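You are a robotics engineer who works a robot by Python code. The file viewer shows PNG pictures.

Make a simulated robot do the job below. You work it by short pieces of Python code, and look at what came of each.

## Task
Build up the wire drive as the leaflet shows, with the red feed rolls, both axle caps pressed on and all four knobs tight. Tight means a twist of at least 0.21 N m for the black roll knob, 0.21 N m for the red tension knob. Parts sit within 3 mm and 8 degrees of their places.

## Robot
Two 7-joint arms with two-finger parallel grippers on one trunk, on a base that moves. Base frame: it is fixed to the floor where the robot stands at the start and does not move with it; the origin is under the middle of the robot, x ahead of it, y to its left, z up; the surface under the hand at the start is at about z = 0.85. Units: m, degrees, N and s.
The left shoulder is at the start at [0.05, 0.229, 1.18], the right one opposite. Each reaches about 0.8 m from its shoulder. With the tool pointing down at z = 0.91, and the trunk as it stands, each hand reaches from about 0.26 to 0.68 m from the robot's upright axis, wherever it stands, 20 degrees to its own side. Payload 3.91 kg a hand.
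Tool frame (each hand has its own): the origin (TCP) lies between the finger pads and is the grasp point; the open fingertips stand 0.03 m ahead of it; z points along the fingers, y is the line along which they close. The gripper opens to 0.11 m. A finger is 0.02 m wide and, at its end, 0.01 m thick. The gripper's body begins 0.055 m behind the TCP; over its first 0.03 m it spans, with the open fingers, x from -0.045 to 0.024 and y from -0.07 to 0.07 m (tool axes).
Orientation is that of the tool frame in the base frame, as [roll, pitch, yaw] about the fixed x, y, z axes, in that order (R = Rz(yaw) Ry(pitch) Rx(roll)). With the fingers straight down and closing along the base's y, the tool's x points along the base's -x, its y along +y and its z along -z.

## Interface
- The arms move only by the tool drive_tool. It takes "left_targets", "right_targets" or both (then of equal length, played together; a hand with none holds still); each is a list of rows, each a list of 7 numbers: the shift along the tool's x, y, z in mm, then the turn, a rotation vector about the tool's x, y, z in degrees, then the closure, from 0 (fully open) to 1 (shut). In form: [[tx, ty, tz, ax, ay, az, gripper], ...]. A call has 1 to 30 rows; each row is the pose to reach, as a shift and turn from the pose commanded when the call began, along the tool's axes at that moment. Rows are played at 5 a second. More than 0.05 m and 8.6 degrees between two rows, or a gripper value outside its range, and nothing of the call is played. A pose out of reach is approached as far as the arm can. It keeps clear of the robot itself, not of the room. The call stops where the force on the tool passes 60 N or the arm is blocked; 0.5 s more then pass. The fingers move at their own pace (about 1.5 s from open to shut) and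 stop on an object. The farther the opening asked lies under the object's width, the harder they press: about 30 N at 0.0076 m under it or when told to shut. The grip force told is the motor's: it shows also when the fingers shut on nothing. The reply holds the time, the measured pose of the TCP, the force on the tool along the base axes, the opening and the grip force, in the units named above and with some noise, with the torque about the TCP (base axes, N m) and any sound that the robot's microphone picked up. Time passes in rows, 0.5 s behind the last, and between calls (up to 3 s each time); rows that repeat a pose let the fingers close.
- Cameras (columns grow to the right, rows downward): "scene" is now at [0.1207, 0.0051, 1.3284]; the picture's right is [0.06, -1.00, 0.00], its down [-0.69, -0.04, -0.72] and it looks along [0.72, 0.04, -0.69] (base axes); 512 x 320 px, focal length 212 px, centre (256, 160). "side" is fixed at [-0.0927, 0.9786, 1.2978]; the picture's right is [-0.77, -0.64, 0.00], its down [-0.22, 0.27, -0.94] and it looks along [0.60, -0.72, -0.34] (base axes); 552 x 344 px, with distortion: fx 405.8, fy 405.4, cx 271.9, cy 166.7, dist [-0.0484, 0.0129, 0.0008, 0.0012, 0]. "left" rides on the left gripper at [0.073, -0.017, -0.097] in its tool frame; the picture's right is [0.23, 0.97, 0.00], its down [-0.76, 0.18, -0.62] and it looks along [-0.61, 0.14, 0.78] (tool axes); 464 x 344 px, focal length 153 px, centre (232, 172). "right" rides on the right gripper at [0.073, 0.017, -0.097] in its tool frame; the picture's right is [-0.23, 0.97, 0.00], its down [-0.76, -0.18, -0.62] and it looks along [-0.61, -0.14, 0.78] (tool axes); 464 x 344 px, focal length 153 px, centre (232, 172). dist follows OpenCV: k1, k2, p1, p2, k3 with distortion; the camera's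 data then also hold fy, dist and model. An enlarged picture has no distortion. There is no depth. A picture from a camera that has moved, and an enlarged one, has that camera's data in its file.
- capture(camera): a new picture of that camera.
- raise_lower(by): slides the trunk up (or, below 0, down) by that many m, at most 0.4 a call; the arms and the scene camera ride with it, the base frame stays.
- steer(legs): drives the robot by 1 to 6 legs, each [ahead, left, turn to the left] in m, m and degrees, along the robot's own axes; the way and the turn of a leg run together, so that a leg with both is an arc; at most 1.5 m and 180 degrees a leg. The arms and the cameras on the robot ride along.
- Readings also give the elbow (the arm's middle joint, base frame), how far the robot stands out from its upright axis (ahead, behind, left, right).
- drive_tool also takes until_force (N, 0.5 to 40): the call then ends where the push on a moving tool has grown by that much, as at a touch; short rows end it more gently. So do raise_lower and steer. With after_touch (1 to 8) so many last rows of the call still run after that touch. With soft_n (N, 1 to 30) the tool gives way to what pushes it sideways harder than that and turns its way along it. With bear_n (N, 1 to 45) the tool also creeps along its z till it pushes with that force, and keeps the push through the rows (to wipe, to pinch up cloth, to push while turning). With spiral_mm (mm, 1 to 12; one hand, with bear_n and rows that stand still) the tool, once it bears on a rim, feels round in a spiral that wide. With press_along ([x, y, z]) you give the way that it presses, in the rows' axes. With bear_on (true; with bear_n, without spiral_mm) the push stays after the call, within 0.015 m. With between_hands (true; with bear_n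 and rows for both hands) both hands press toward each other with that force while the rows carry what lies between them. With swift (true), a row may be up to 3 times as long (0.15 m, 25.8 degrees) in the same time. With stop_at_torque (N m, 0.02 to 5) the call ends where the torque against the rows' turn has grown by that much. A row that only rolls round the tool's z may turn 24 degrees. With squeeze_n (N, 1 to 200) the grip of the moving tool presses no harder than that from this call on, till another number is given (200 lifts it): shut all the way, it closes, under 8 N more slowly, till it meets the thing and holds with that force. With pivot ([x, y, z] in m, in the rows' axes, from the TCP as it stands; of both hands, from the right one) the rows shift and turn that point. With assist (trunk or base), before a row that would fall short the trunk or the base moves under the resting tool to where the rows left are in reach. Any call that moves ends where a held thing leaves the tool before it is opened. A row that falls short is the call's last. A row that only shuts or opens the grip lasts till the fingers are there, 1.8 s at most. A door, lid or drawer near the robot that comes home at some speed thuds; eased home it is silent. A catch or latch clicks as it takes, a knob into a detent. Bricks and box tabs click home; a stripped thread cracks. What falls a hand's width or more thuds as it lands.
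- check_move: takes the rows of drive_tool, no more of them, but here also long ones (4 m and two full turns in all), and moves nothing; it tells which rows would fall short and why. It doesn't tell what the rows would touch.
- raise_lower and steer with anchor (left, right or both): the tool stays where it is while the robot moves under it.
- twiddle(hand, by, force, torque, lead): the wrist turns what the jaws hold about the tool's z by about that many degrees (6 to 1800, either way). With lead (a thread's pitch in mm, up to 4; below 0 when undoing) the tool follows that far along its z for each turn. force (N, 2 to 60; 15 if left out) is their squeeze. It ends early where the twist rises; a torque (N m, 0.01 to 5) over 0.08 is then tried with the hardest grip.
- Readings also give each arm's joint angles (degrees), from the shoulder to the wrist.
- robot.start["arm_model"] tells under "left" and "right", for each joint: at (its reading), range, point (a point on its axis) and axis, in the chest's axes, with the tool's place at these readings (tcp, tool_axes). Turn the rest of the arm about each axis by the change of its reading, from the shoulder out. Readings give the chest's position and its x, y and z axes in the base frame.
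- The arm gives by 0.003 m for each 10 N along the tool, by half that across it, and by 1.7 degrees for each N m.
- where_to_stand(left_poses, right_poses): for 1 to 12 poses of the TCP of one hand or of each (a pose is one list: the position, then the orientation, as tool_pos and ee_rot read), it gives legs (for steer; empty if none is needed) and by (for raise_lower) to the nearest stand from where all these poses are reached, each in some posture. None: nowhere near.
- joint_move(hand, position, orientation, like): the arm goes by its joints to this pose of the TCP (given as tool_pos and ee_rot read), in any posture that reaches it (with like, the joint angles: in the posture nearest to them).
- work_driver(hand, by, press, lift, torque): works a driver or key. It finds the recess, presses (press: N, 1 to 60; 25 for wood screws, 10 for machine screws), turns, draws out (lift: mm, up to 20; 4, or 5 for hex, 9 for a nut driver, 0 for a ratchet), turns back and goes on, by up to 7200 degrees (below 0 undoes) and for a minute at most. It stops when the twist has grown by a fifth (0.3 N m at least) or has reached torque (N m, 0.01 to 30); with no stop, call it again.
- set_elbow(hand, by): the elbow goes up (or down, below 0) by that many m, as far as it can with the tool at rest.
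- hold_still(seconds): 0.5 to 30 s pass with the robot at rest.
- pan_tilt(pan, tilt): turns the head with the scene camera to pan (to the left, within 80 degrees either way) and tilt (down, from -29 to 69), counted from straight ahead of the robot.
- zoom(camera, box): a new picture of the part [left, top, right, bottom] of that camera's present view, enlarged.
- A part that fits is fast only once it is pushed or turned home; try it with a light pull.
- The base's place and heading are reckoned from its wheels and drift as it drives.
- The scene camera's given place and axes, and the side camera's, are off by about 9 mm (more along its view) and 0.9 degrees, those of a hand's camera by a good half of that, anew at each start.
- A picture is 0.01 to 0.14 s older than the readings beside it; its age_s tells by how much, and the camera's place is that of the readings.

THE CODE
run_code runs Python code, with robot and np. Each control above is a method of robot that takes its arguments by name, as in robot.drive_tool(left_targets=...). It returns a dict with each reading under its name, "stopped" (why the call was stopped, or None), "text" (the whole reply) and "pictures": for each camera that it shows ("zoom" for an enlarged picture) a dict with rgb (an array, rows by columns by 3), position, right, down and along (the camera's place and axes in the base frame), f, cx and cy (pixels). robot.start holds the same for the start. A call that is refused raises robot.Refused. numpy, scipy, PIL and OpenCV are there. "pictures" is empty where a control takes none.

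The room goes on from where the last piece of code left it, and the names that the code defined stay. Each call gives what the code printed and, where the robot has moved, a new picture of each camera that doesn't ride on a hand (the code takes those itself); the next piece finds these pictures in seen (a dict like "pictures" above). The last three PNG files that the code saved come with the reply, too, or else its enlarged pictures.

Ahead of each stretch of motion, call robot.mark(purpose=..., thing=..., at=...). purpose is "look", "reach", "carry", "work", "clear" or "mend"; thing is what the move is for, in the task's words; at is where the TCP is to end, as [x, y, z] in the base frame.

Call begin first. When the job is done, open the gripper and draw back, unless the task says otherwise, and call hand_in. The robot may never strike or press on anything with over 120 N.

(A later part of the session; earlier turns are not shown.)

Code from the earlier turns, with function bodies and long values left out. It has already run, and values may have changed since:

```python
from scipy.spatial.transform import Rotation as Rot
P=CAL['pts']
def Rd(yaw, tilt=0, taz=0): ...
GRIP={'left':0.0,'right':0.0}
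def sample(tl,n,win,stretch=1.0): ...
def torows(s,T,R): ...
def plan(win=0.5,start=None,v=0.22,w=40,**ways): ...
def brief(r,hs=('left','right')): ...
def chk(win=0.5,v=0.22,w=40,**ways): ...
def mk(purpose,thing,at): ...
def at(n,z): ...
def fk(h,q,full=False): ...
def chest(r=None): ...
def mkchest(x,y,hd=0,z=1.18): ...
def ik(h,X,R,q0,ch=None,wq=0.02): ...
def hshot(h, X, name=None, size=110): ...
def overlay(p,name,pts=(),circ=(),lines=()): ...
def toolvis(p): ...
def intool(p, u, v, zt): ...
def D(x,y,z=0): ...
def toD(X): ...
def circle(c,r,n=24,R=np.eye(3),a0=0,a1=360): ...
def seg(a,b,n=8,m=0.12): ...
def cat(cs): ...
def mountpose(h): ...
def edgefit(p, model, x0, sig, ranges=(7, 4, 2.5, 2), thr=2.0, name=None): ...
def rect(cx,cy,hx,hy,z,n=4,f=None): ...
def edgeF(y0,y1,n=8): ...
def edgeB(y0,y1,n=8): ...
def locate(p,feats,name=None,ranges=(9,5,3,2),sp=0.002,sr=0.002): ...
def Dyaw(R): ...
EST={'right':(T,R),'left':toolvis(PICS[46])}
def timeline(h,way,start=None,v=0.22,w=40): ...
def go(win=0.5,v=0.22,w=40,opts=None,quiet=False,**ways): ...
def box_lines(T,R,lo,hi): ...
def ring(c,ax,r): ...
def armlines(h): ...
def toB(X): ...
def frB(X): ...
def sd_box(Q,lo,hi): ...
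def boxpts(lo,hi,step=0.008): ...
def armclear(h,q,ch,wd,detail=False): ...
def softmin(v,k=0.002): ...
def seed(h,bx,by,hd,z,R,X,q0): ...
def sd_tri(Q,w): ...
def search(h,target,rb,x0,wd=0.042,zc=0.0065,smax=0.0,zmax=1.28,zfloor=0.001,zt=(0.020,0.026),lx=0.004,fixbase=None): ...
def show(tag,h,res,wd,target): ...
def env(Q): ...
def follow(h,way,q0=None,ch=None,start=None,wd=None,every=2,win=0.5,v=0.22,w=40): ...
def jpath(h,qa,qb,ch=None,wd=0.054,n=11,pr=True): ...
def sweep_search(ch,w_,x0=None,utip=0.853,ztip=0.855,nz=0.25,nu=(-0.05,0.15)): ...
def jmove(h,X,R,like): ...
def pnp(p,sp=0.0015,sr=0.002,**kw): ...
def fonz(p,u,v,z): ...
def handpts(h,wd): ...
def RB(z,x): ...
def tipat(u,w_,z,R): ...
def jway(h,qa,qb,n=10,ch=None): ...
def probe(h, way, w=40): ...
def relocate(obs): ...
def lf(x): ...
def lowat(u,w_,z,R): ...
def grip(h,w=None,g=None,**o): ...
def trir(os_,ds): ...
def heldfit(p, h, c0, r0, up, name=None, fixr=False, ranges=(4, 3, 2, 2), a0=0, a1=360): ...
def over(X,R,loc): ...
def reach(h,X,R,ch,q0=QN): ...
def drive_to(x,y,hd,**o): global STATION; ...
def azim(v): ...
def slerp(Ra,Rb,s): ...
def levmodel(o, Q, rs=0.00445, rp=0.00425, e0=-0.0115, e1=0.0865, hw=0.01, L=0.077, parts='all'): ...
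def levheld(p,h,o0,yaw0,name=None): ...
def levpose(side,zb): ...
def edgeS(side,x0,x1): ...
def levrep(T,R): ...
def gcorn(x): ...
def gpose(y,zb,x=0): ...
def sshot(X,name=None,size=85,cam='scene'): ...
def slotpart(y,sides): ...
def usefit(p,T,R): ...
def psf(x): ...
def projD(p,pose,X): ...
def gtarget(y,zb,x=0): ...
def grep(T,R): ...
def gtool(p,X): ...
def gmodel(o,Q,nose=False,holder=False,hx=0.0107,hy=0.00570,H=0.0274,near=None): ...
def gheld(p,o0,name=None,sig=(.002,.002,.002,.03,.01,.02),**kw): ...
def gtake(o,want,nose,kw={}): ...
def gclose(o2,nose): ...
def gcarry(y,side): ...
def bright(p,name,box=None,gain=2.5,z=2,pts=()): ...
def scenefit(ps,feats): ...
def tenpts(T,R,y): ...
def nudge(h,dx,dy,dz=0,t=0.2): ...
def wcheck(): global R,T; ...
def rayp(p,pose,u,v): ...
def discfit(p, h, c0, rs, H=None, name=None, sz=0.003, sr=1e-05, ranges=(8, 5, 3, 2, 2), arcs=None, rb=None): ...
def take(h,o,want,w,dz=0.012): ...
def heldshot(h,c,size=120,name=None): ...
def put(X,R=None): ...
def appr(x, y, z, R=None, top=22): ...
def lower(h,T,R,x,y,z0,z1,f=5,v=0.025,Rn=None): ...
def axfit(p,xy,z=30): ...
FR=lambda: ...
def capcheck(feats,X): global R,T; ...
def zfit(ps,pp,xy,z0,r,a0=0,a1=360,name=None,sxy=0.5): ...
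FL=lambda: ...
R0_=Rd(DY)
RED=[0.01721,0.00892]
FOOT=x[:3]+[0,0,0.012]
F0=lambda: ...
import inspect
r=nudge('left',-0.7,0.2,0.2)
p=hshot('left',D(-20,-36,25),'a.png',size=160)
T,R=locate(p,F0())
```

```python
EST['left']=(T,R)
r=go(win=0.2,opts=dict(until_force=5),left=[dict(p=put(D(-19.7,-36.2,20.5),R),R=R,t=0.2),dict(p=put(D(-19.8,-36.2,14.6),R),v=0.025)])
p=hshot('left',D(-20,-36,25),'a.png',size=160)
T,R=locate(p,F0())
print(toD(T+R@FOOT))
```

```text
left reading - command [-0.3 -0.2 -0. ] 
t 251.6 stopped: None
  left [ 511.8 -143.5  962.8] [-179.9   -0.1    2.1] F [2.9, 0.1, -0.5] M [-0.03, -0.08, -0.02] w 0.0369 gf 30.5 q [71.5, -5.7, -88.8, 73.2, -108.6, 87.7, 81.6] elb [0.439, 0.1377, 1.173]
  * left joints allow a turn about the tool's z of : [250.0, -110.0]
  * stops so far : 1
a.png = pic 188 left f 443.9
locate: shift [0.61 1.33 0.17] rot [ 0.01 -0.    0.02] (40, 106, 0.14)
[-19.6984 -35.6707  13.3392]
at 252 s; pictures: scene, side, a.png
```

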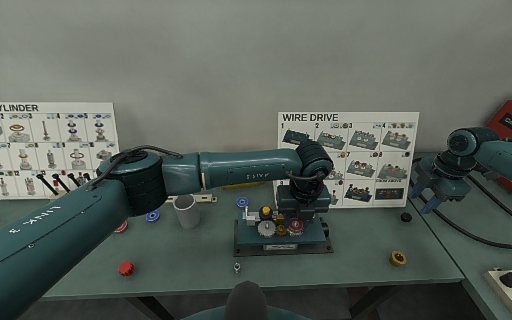

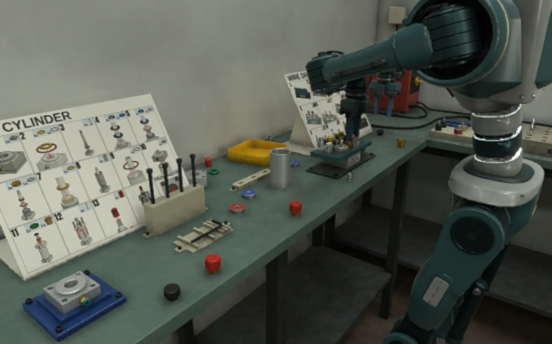

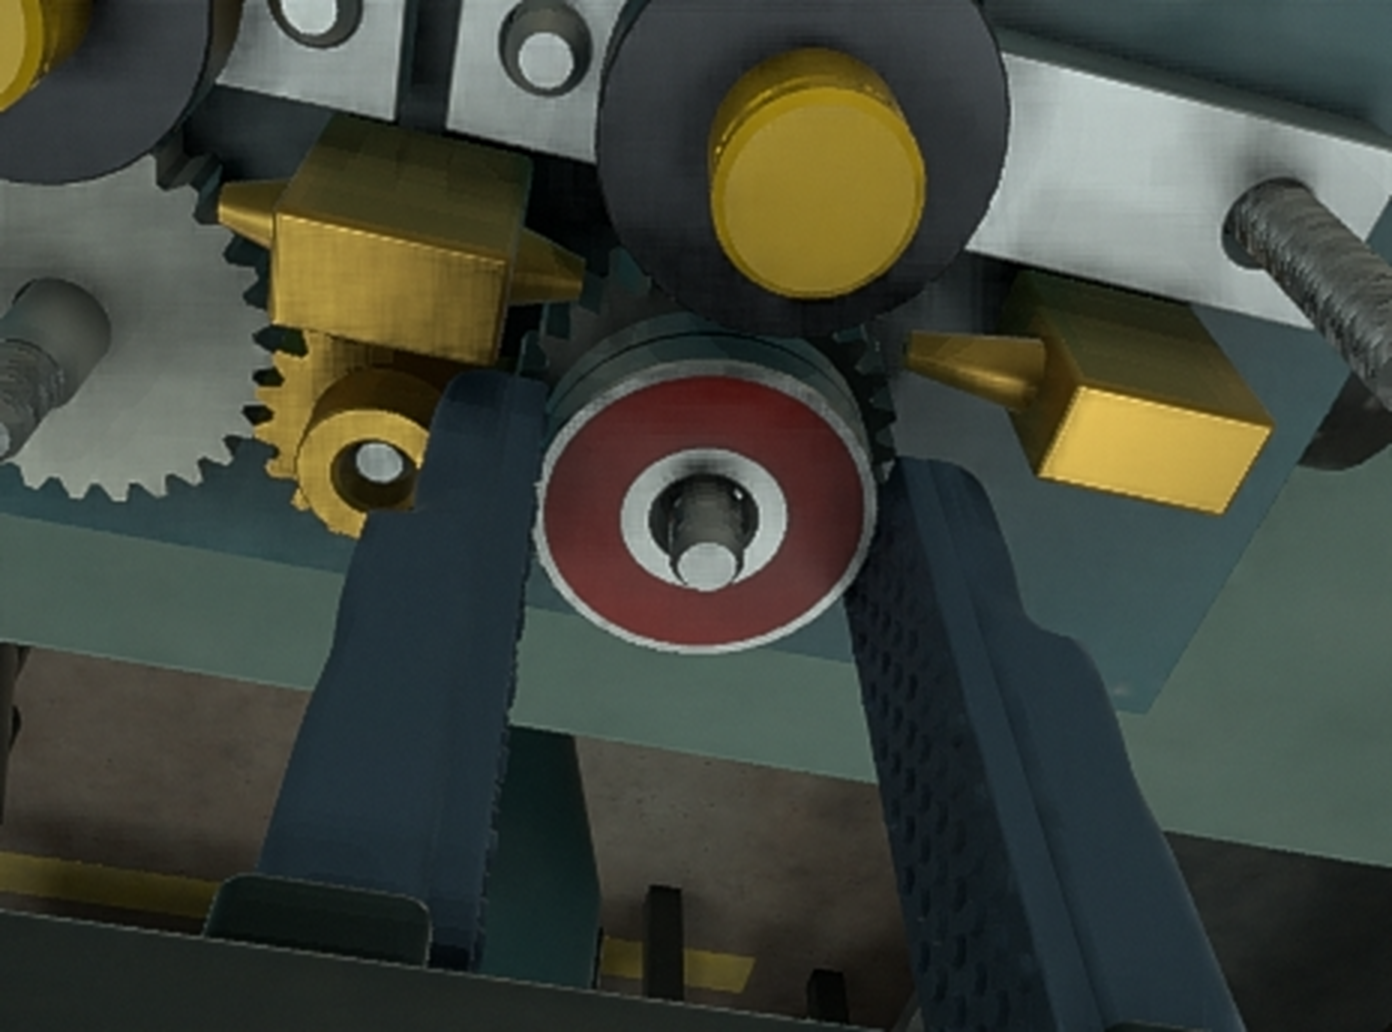

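```python
EST['left']=(T,R)
mk('clear','red feed roll',T+[0,0,0.04])
r=grip('left',w=0.045)
print({k:r[k] for k in r if 'sound' in k or 'hear' in k})
p=hshot('left',D(-20,-36,25),'a.png',size=160)
s2=sshot(D(-20,-36,25),'c.png',size=90,cam='side')
print({k:np.round(v,4) for k,v in P.items()})
```

```text
left width 0.0451 force 0.0 F [0.1, -1.0, 0.1] t 252.2 None
{}
a.png = pic 189 left f 443.9
c.png = pic 190 side f 2472.5
{'bk1': array([0.4035, 0.6541, 0.8711]), 'blkhole': array([0.7238, 0.3021, 0.8824]), 'blue1': array([0.5843, 0.2671, 0.8628]), 'blue2': array([ 0.6371, -0.    ,  0.8629]), 'boltFL': array([0.4772, 0.0048, 0.8631]), 'boltFR': array([ 0.4872, -0.2406,  0.8631]), 'bush': array([ 0.4541, -0.408 ,  0.8779]), 'cap1': array([0.4192, 0.4663, 0.8633]), 'cap2': array([0.4687, 0.1699, 0.8633]), 'gbL': array([0.6453, 0.2646, 0.8587]), 'gbR': array([0.6525, 0.0928, 0.8588]), 'gearA': array([0.5639, 0.6512, 0.8612]), 'gearB': array([0.4721, 0.6154, 0.8612]), 'hbR': array([0.6205, 0.3944, 0.8587]), 'keyL': array([0.5141, 0.551 , 0.8588]), 'l1a': array([ 0.5228, -0.3268,  0.8794]), 'l1c1': array([ 0.4618, -0.3074,  0.8611]), 'l1c2': array([ 0.4592, -0.3272,  0.8611]), 'l1s': array([ 0.5417, -0.3654,  0.861 ]), 'l2a': array([ 0.4964, -0.5019,  0.8794]), 'l2c1': array([ 0.5342, -0.4509,  0.8611]), 'l2c2': array([ 0.5481, -0.465 ,  0.861 ]), 'l2c3': array([ 0.4656, -0.5177,  0.8611]), 'l2c4': array([ 0.4789, -0.5318,  0.8611]), 'l2p': array([ 0.4783, -0.519 ,  0.8611]), 'l2s': array([ 0.5333, -0.4655,  0.8611]), 'ogBL': array([0.6567, 0.1348, 0.8905]), 'ogBR': array([0.6571, 0.1137, 0.8905]), 'ogFL': array([0.6458, 0.1341, 0.8905]), 'ogFR': array([0.6466, 0.1127, 0.8905]), 'pBL': array([0.5709, 0.0072, 0.9125]), 'pBR': array([ 0.5799, -0.216 ,  0.9126]), 'pFL': array([0.4716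, 0.0033, 0.9125]), 'pFLb': array([0.4715, 0.003 , 0.8992]), 'pFR': array([ 0.4805, -0.2197,  0.9125]), 'pFRb': array([ 0.4805, -0.2197,  0.8992]), 'pin': array([ 0.5048, -0.107 ,  0.9285]), 'pr1': array([0.4782, 0.0957, 0.8629]), 'pr2': array([0.5872, 0.0663, 0.8629]), 'pvL': array([ 0.5503, -0.0942,  0.9265]), 'pvR': array([ 0.5512, -0.1161,  0.9265]), 'red1': array([0.5483, 0.3489, 0.8628]), 'red2': array([0.7125, 0.1686, 0.8629]), 'rk1': array([0.4063, 0.5579, 0.8814]), 'rk2': array([0.4278, 0.2722, 0.8813]), 'sLBL': array([ 0.5303, -0.0199,  0.9126]), 'sLBR': array([ 0.5312, -0.0364,  0.9126]), 'sLFL': array([ 0.5239, -0.02  ,  0.9126]), 'sLFR': array([ 0.5247, -0.0367,  0.9126]), 'sMBL': array([ 0.5338, -0.0976,  0.9126]), 'sMBR': array([ 0.5345, -0.1143,  0.9126]), 'sMFL': array([ 0.527 , -0.0977,  0.9126]), 'sMFR': array([ 0.5277, -0.1145,  0.9126]), 'sRBL': array([ 0.5371, -0.1757,  0.9126]), 'sRBR': array([ 0.5376, -0.1923,  0.9126]), 'sRFL': array([ 0.5303, -0.1757,  0.9126]), 'sRFR': array([ 0.5309, -0.1925,  0.9126]), 'shL': array([ 0.5094, -0.0709,  0.9459]), 'shR': array([ 0.5122, -0.1426,  0.9459]), 'spring1': array([0.4326, 0.0042, 0.874 ]), 'studL': array([ 0.5469, -0.0173,  0.9585]), 'studR': array([ 0.5539, -0.1928,  0.9585]), 'tube': array([0.5713, 0.1512, 0.9502]), 'wgBL': array([0.6523, 0.2447, 0.8906]), 'wgBR': array([0.6531, 0.2232, 0.8905]), 'wgFL': array([0.6411, 0.2441, 0.8905]), 'wgFR': array([0.642 , 0.2221, 0.8905]), 'keyR': array([0.5196, 0.4155, 0.8587]), 'l1p': array([ 0.5392, -0.2889,  0.861 ]), 'mgBL': array([0.6545, 0.1895, 0.8906]), 'mgBR': array([0.6549, 0.1679, 0.8906]), 'mgFL': array([0.6432, 0.1888, 0.8906]), 'mgFR': array([0.644 , 0.1675, 0.8906]), 'hbL': array([0.6132, 0.5603, 0.8588]), 'spring2': array([ 0.8561, -0.1432,  0.874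 ]), 'cbBR': array([0.5629, 0.724 , 0.869 ]), 'cbFR': array([0.4614, 0.7196, 0.869 ]), 'lfBR': array([ 0.6287, -0.5312,  0.855 ]), 'lfTR': array([ 0.776 , -0.5236,  1.1155]), 'lfTL': array([ 0.7641, -0.1052,  1.1156]), 'pk': array([ 0.8667, -0.4627,  0.869 ]), 'bk2': array([ 0.582 , -0.5045,  0.871 ])}
at 252 s; pictures: scene, side, a.png, c.png
```

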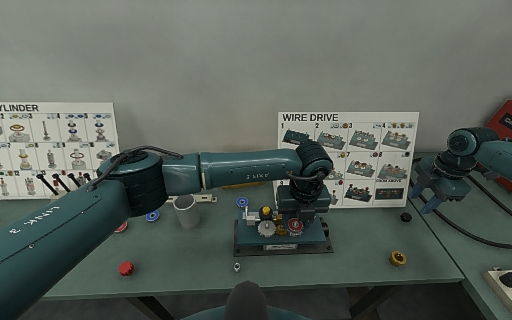

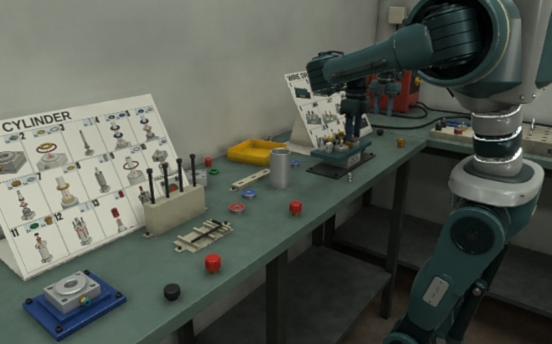

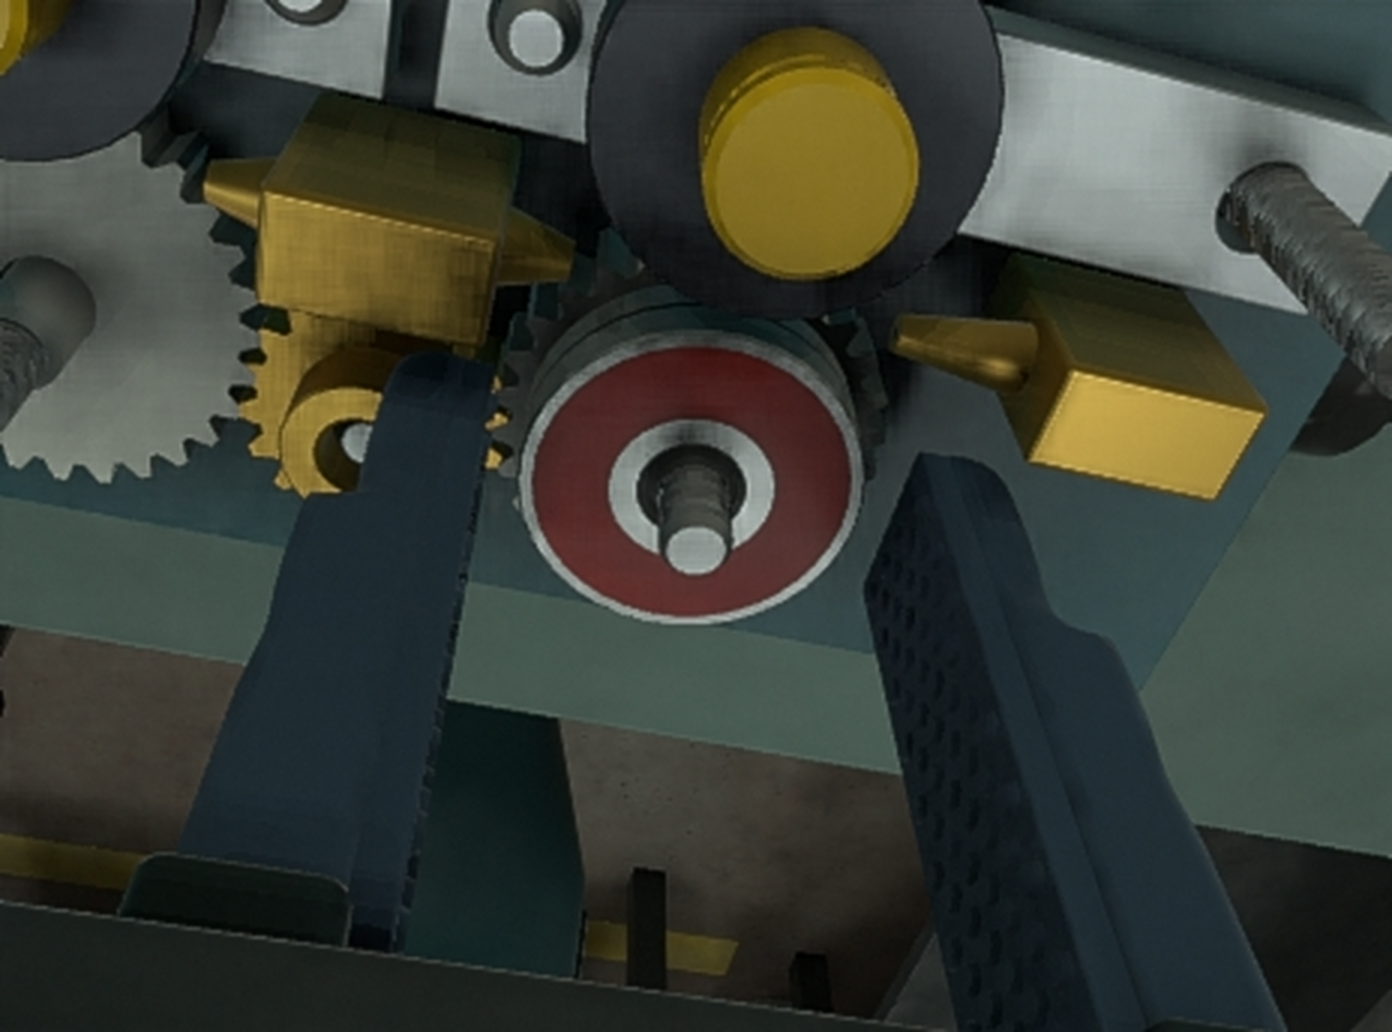

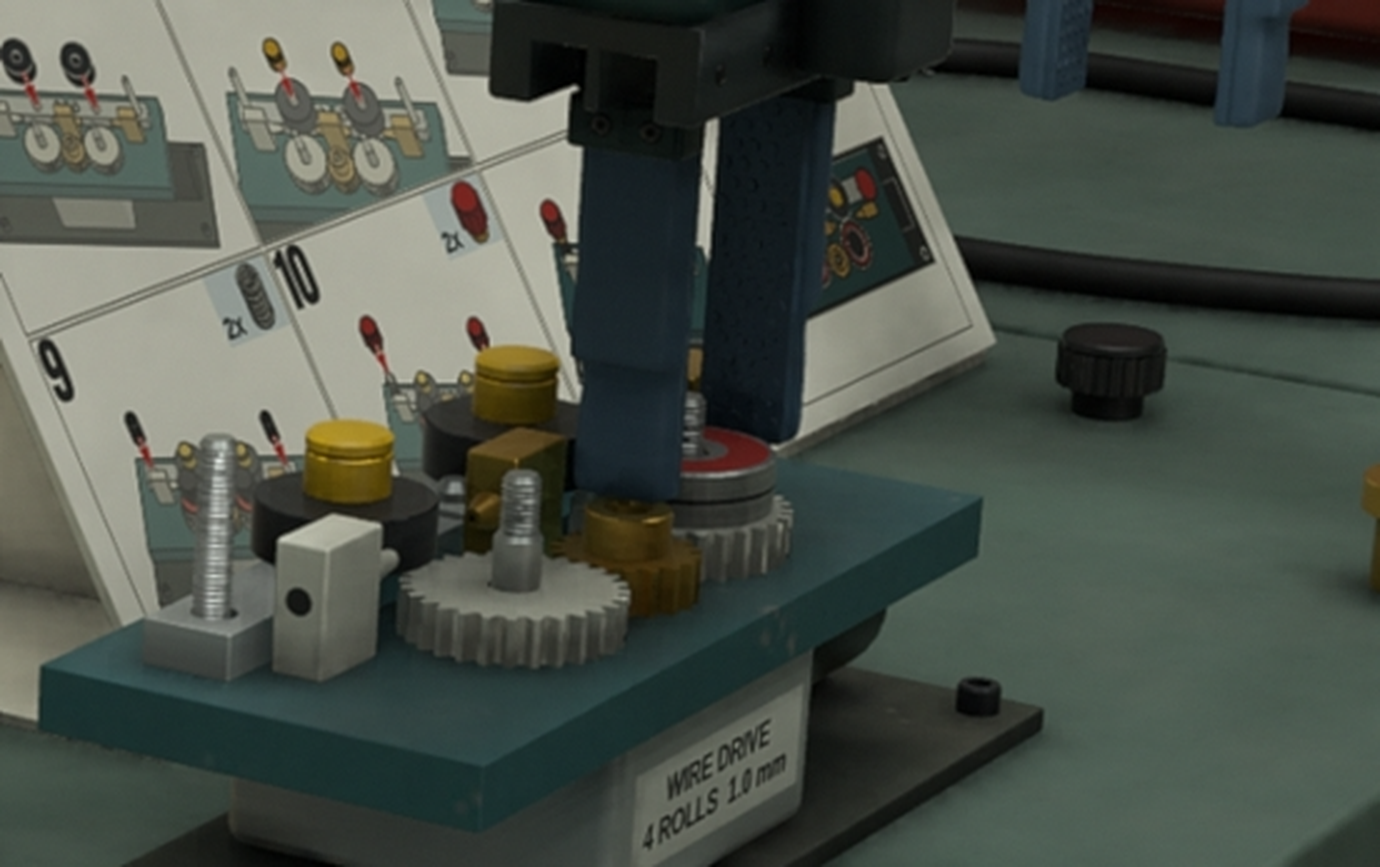

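```python
s2=sshot(np.array([0.56,0.38,0.9]),'c.png',size=150,cam='side')
Ra=Rd(-15)
X=P['red1']
way=[dict(p=T+[0,0,0.035],v=0.12),dict(p=T+[0,0.06,0.07],w=0.06),dict(p=np.array([0.53,0.2,1.03]),R=Ra),dict(p=np.array([X[0],X[1]-0.015,0.95])),dict(p=np.array([X[0],X[1],X[2]+0.0243+0.03]),v=0.12)]
chk(left=way)
```

```text
c.png = pic 191 side f 1485.2
18 rows: every row is in reach
at 252 s; pictures: scene, side, c.png
```

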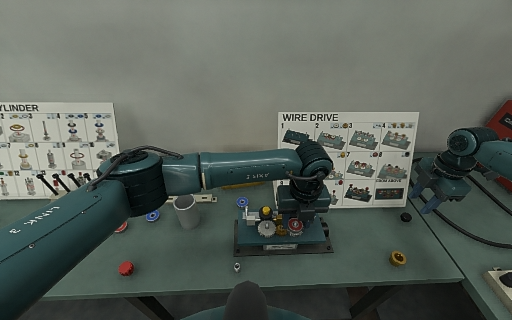

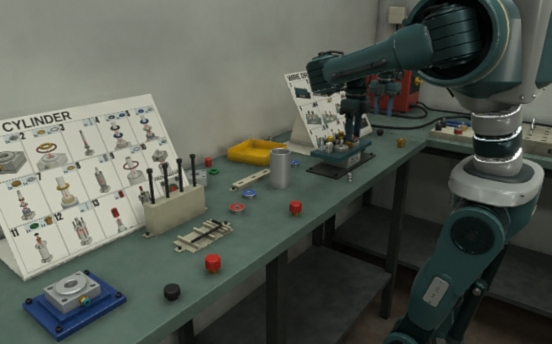

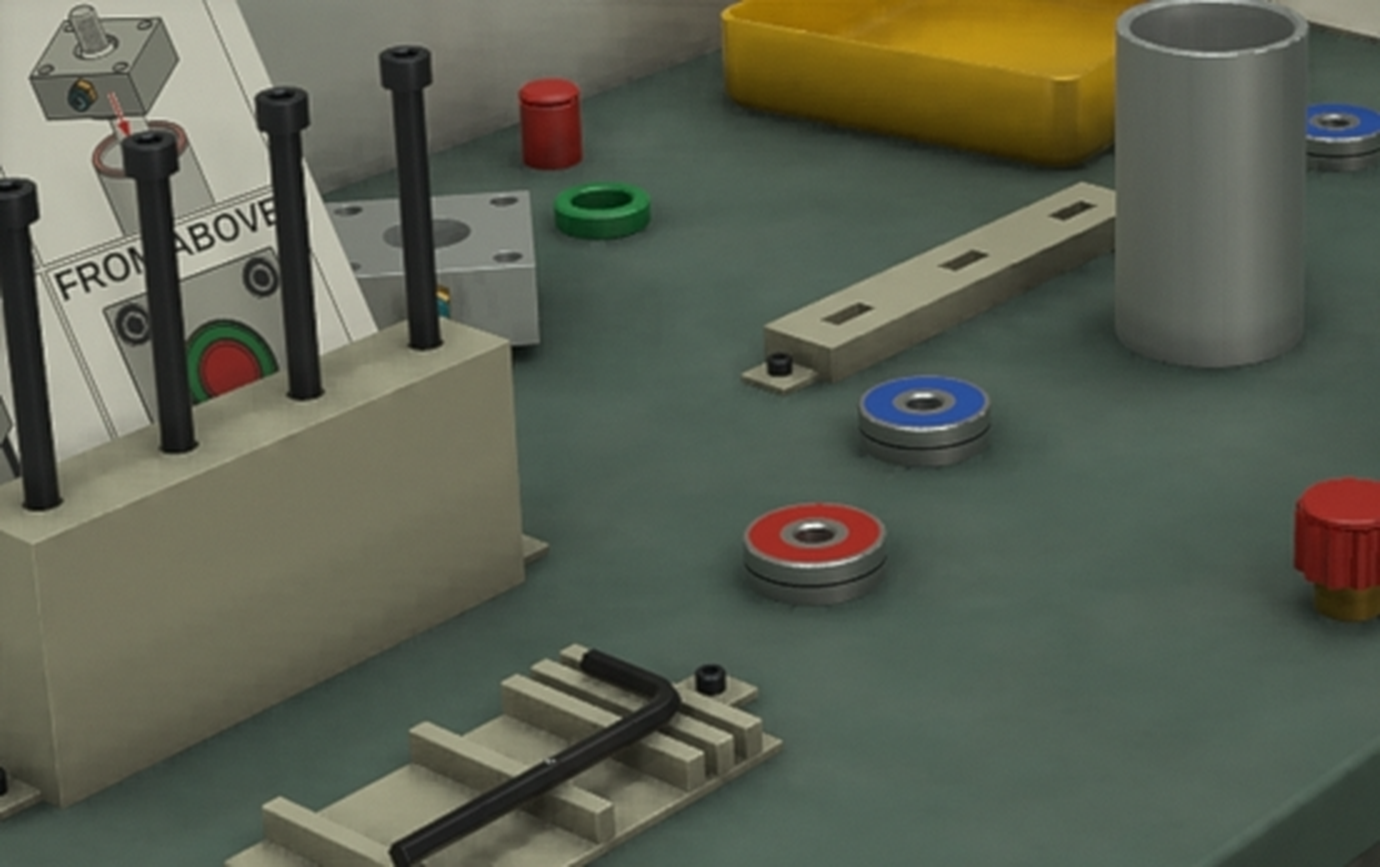

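```python
Ra=Rd(-18)
mk('reach','red feed roll',[X[0],X[1],X[2]+0.0243])
way=[dict(p=T+[0,0,0.035],v=0.12),dict(p=T+[0,0.06,0.07],w=0.058),dict(p=np.array([0.53,0.2,1.03]),R=Ra),dict(p=np.array([X[0],X[1]-0.015,0.955])),dict(p=np.array([X[0],X[1]-0.003,X[2]+0.0243+0.022]),v=0.12)]
r=go(left=way)
p=hshot('left',X,'a.png',size=110)
c0=intool(p,X) if 'intool' in globals() else None
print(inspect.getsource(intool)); print(c0)
```

```text
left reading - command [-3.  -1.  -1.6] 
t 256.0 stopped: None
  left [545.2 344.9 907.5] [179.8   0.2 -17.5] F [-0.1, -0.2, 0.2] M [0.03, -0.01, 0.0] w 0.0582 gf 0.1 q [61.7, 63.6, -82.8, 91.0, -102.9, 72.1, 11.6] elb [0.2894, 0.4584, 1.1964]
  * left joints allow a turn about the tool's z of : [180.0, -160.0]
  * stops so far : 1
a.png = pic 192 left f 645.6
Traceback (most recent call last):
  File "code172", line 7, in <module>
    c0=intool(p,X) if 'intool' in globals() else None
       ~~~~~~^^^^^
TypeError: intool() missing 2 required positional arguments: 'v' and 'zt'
at 256 s; pictures: scene, side, a.png
```

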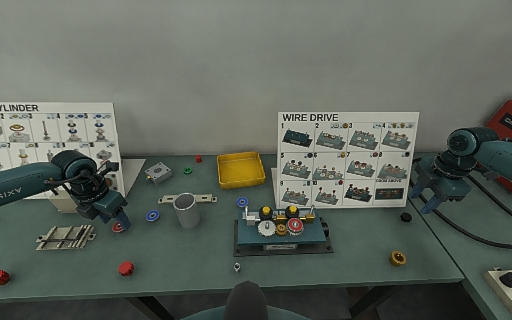

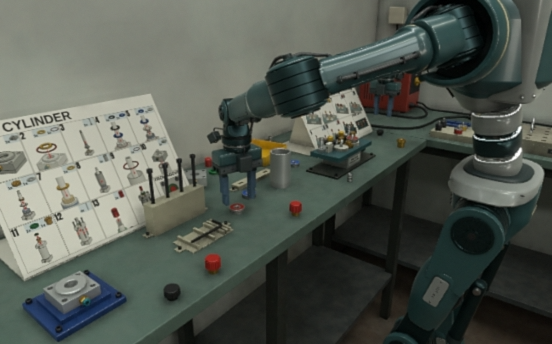

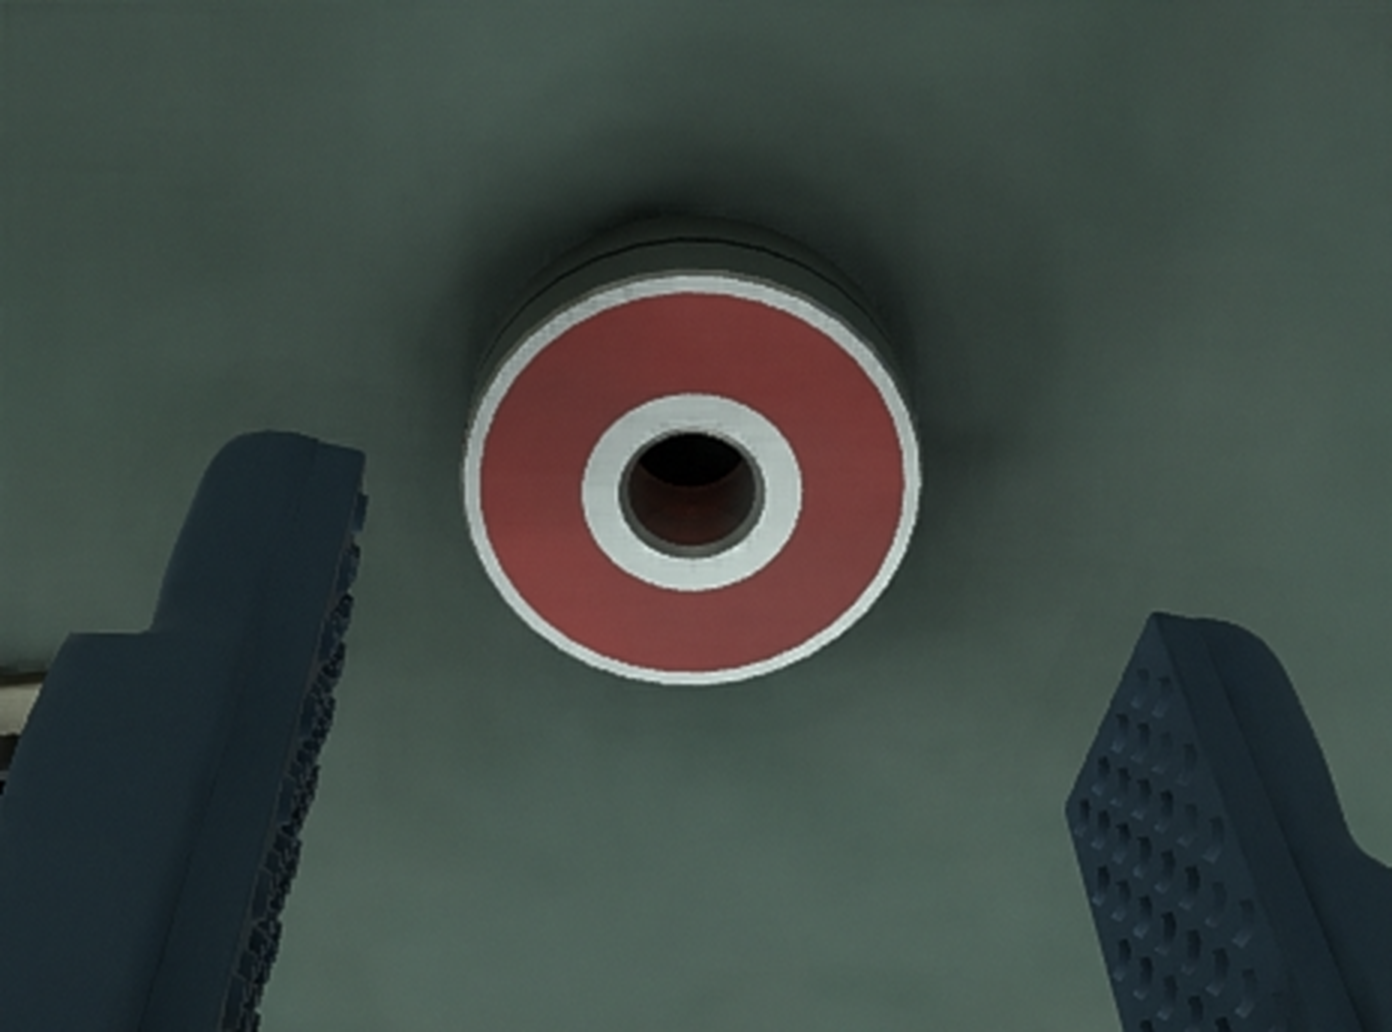

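```python
c0=intool(p,692,490,0.045)
print(c0)
x=discfit(p,'left',c0,RED,name='a.png')
s=sshot(D(-10,0,20),'b.png',size=100)
```

```text
[ 0.004  -0.0044  0.045 ]
a.png = pic 192
disc [ 3.46 -4.32 45.05 17.21  8.92] (72, 72, 0.08)
b.png = pic 193 scene f 1084.6
at 256 s; pictures: a.png, b.png
```

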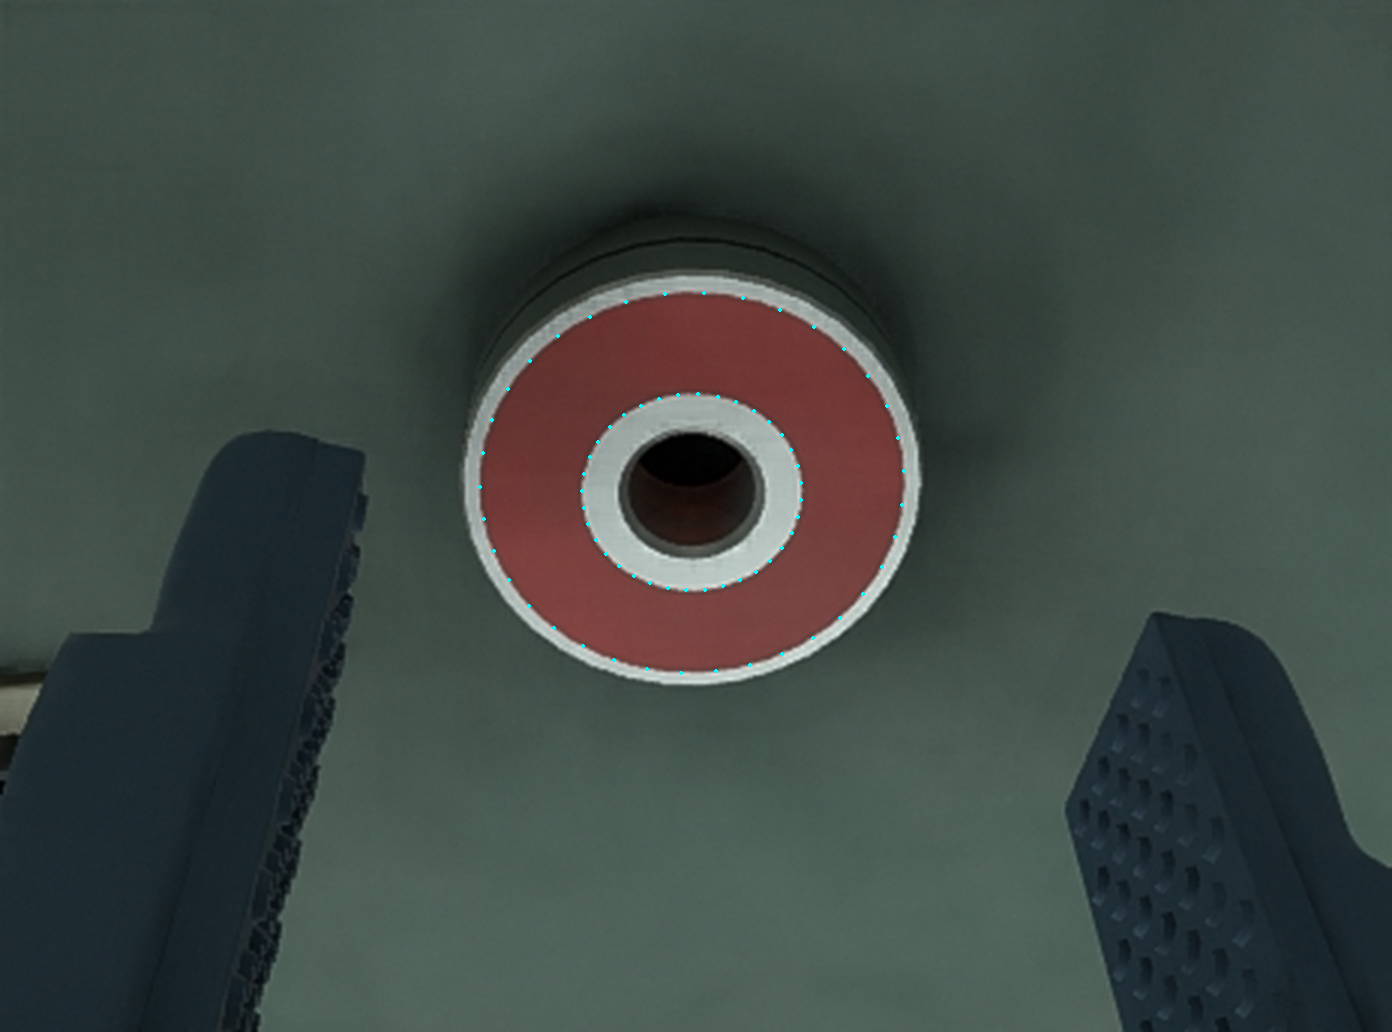

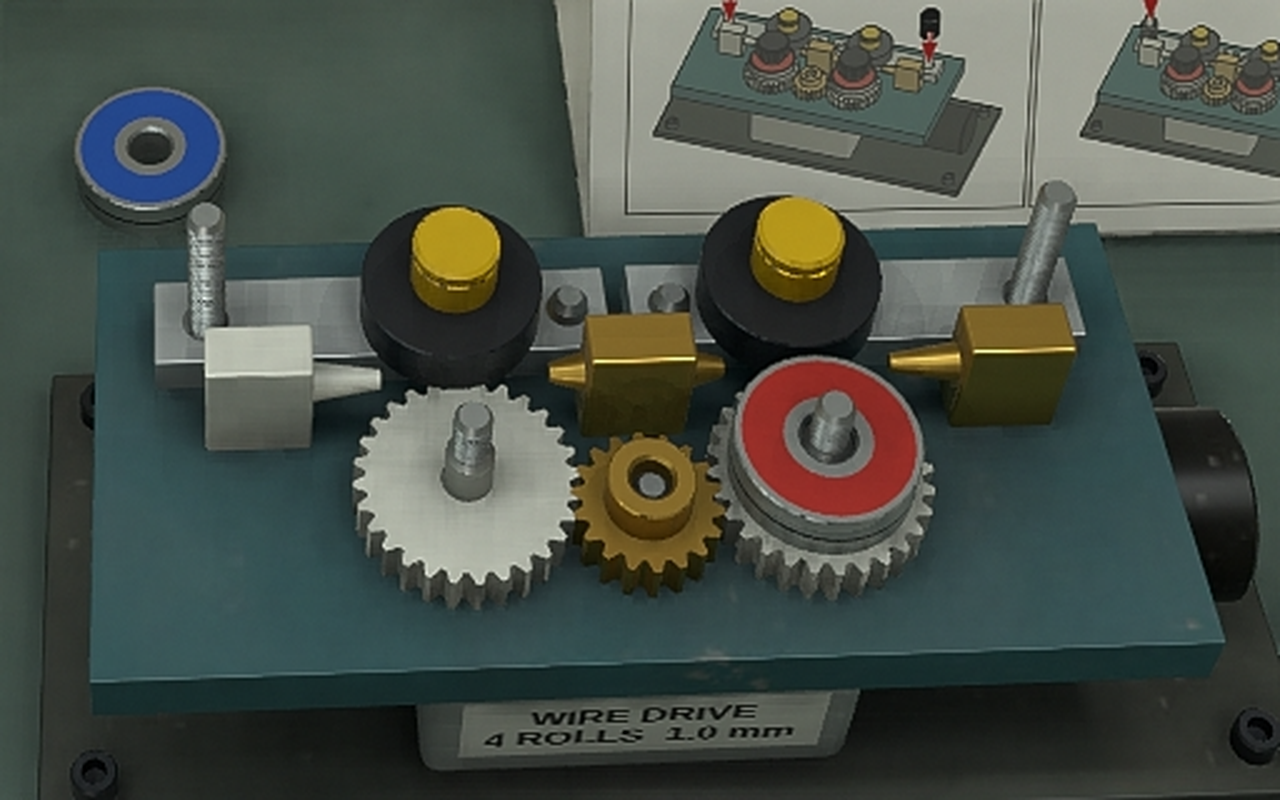

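```python
pp=scenefit(s,['pvL','pvR','shL','shR','studL','studR',edgeF(-105,105),edgeB(60,105),edgeS(1,-50,40),edgeS(-1,-50,40)])
print(zfit(s,pp,(-20,-36),22,17.21))
r=take('left',x[:3]+[-0.0005,0.0005,0],[0,0,0.0243],0.048)
p=heldshot('left',[0,0,0.024],110)
x2=discfit(p,'left',[0,0,0.0243],RED,name='a.png')
```

```text
scene fit (131, 132, 0.18)
(array([-20.1 , -35.92,  22.39]), (24, 24, 0.89))
left width 0.0366 force 29.8 F [0.1, -1.1, 0.2] t 258.0 None
a.png = pic 194
disc [ 0.72 -0.23 24.85 17.21  8.92] (72, 72, 0.11)
at 258 s; pictures: scene, side, a.png
```

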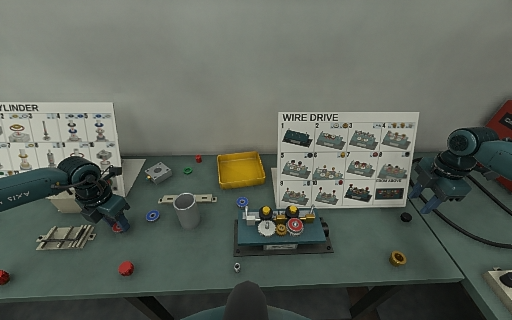

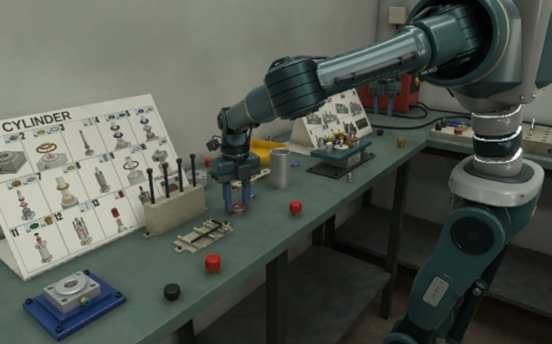

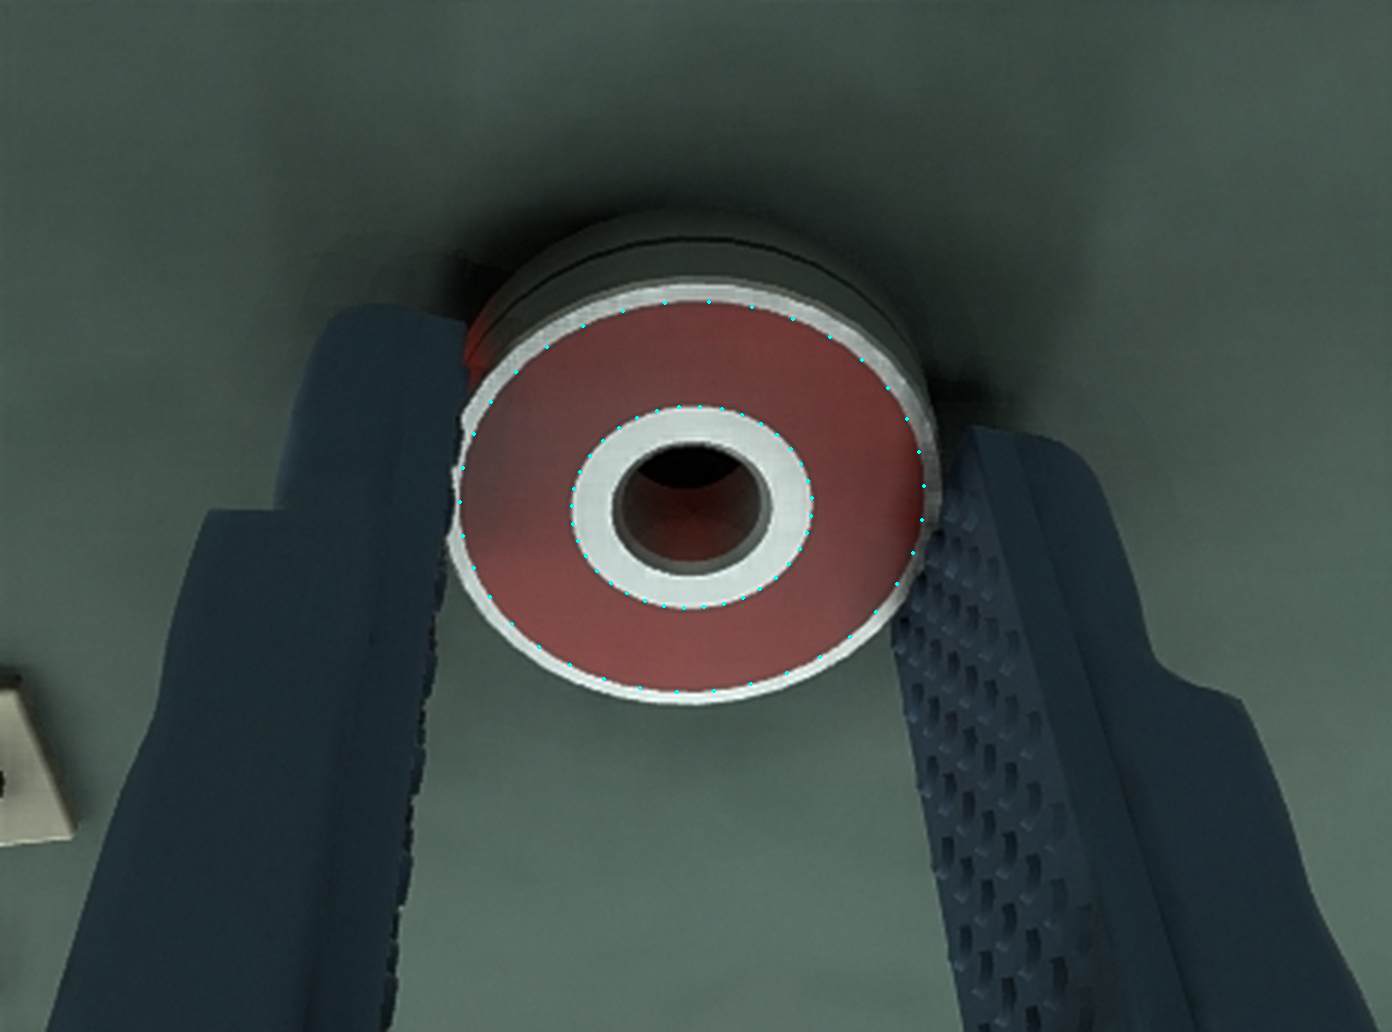

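```python
FOOT=x2[:3]+[0,0,0.012]
T0,_=EST['left']
mk('carry','red feed roll',put(D(-20,36,13),R0_))
way=[dict(p=T0+[-0.002,-0.003,0.03],v=0.12),dict(p=np.array([0.515,0.26,0.995])),dict(p=np.array([0.495,0.17,1.015])),dict(p=np.array([0.497,0.0,1.02]),R=R0_)]+appr(-20,36,37.5,R0_,top=20)
chk(left=way)
r=go(left=way)
p=hshot('left',D(-20,36,25),'a.png',size=180)
```

```text
16 rows: every row is in reach
left reading - command [-1.4  0.5 -0.6] 
t 261.4 stopped: None
  left [506.5 -69.2 986.3] [180.    0.5   2.5] F [0.7, 0.7, -1.0] M [0.0, 0.0, 0.0] w 0.0366 gf 30.2 q [71.8, 8.6, -85.6, 90.2, -107.6, 91.8, 83.5] elb [0.4414, 0.2142, 1.1756]
  * left joints allow a turn about the tool's z of : [260.0, -100.0]
  * stops so far : 1
a.png = pic 195 left f 394.6
at 261 s; pictures: scene, side, a.png
```

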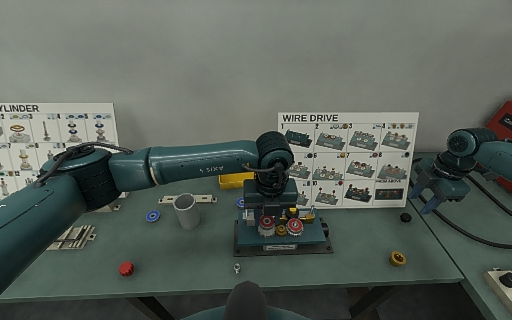

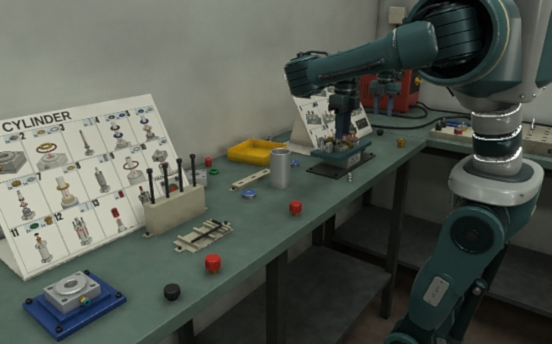

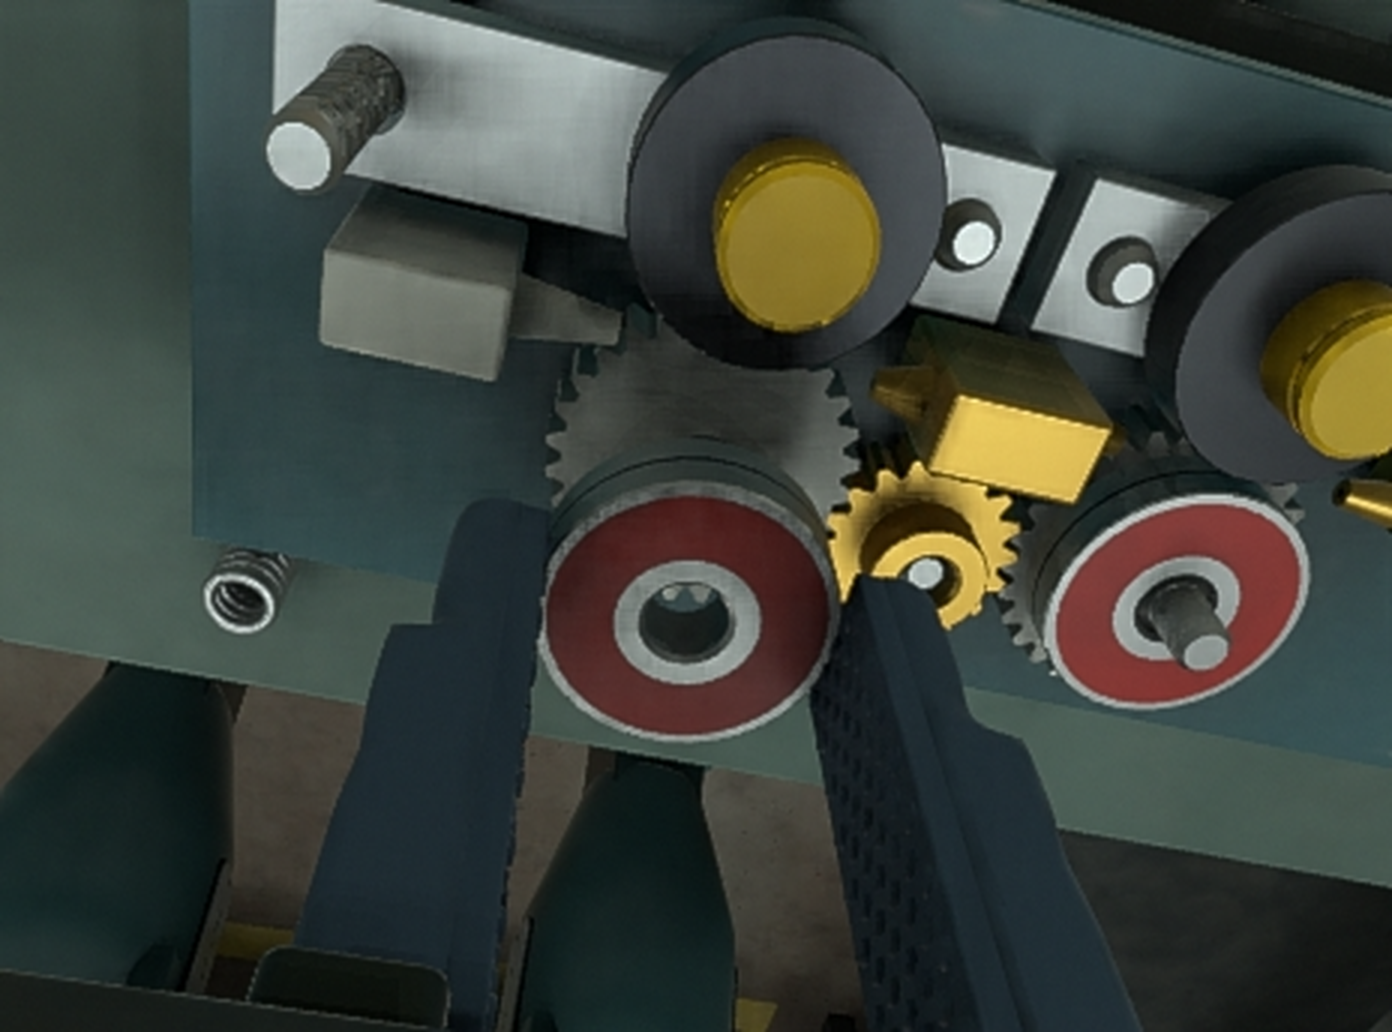

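```python
F0L=lambda:['pvL','pvR','pin','shR','studL',edgeB(-40,15),edgeF(75,108),edgeF(-60,-20),edgeS(1,-50,42)]
T,R=locate(p,F0L(),name='a.png')
x3=discfit(p,'left',x2[:3],RED)
print(toD(T+R@FOOT), Rot.from_matrix(R).as_euler('xyz',degrees=True))
```

```text
a.png = pic 195
locate: shift [0.26 1.6  0.38] rot [ 0.01 -0.05  0.02] (107, 114, 0.2)
disc [ 0.65 -0.19 25.   17.21  8.92] (72, 72, 0.12)
[-21.8865  38.8769  37.3092] [-179.8482    0.5033    2.513 ]
at 261 s; pictures: a.png
```

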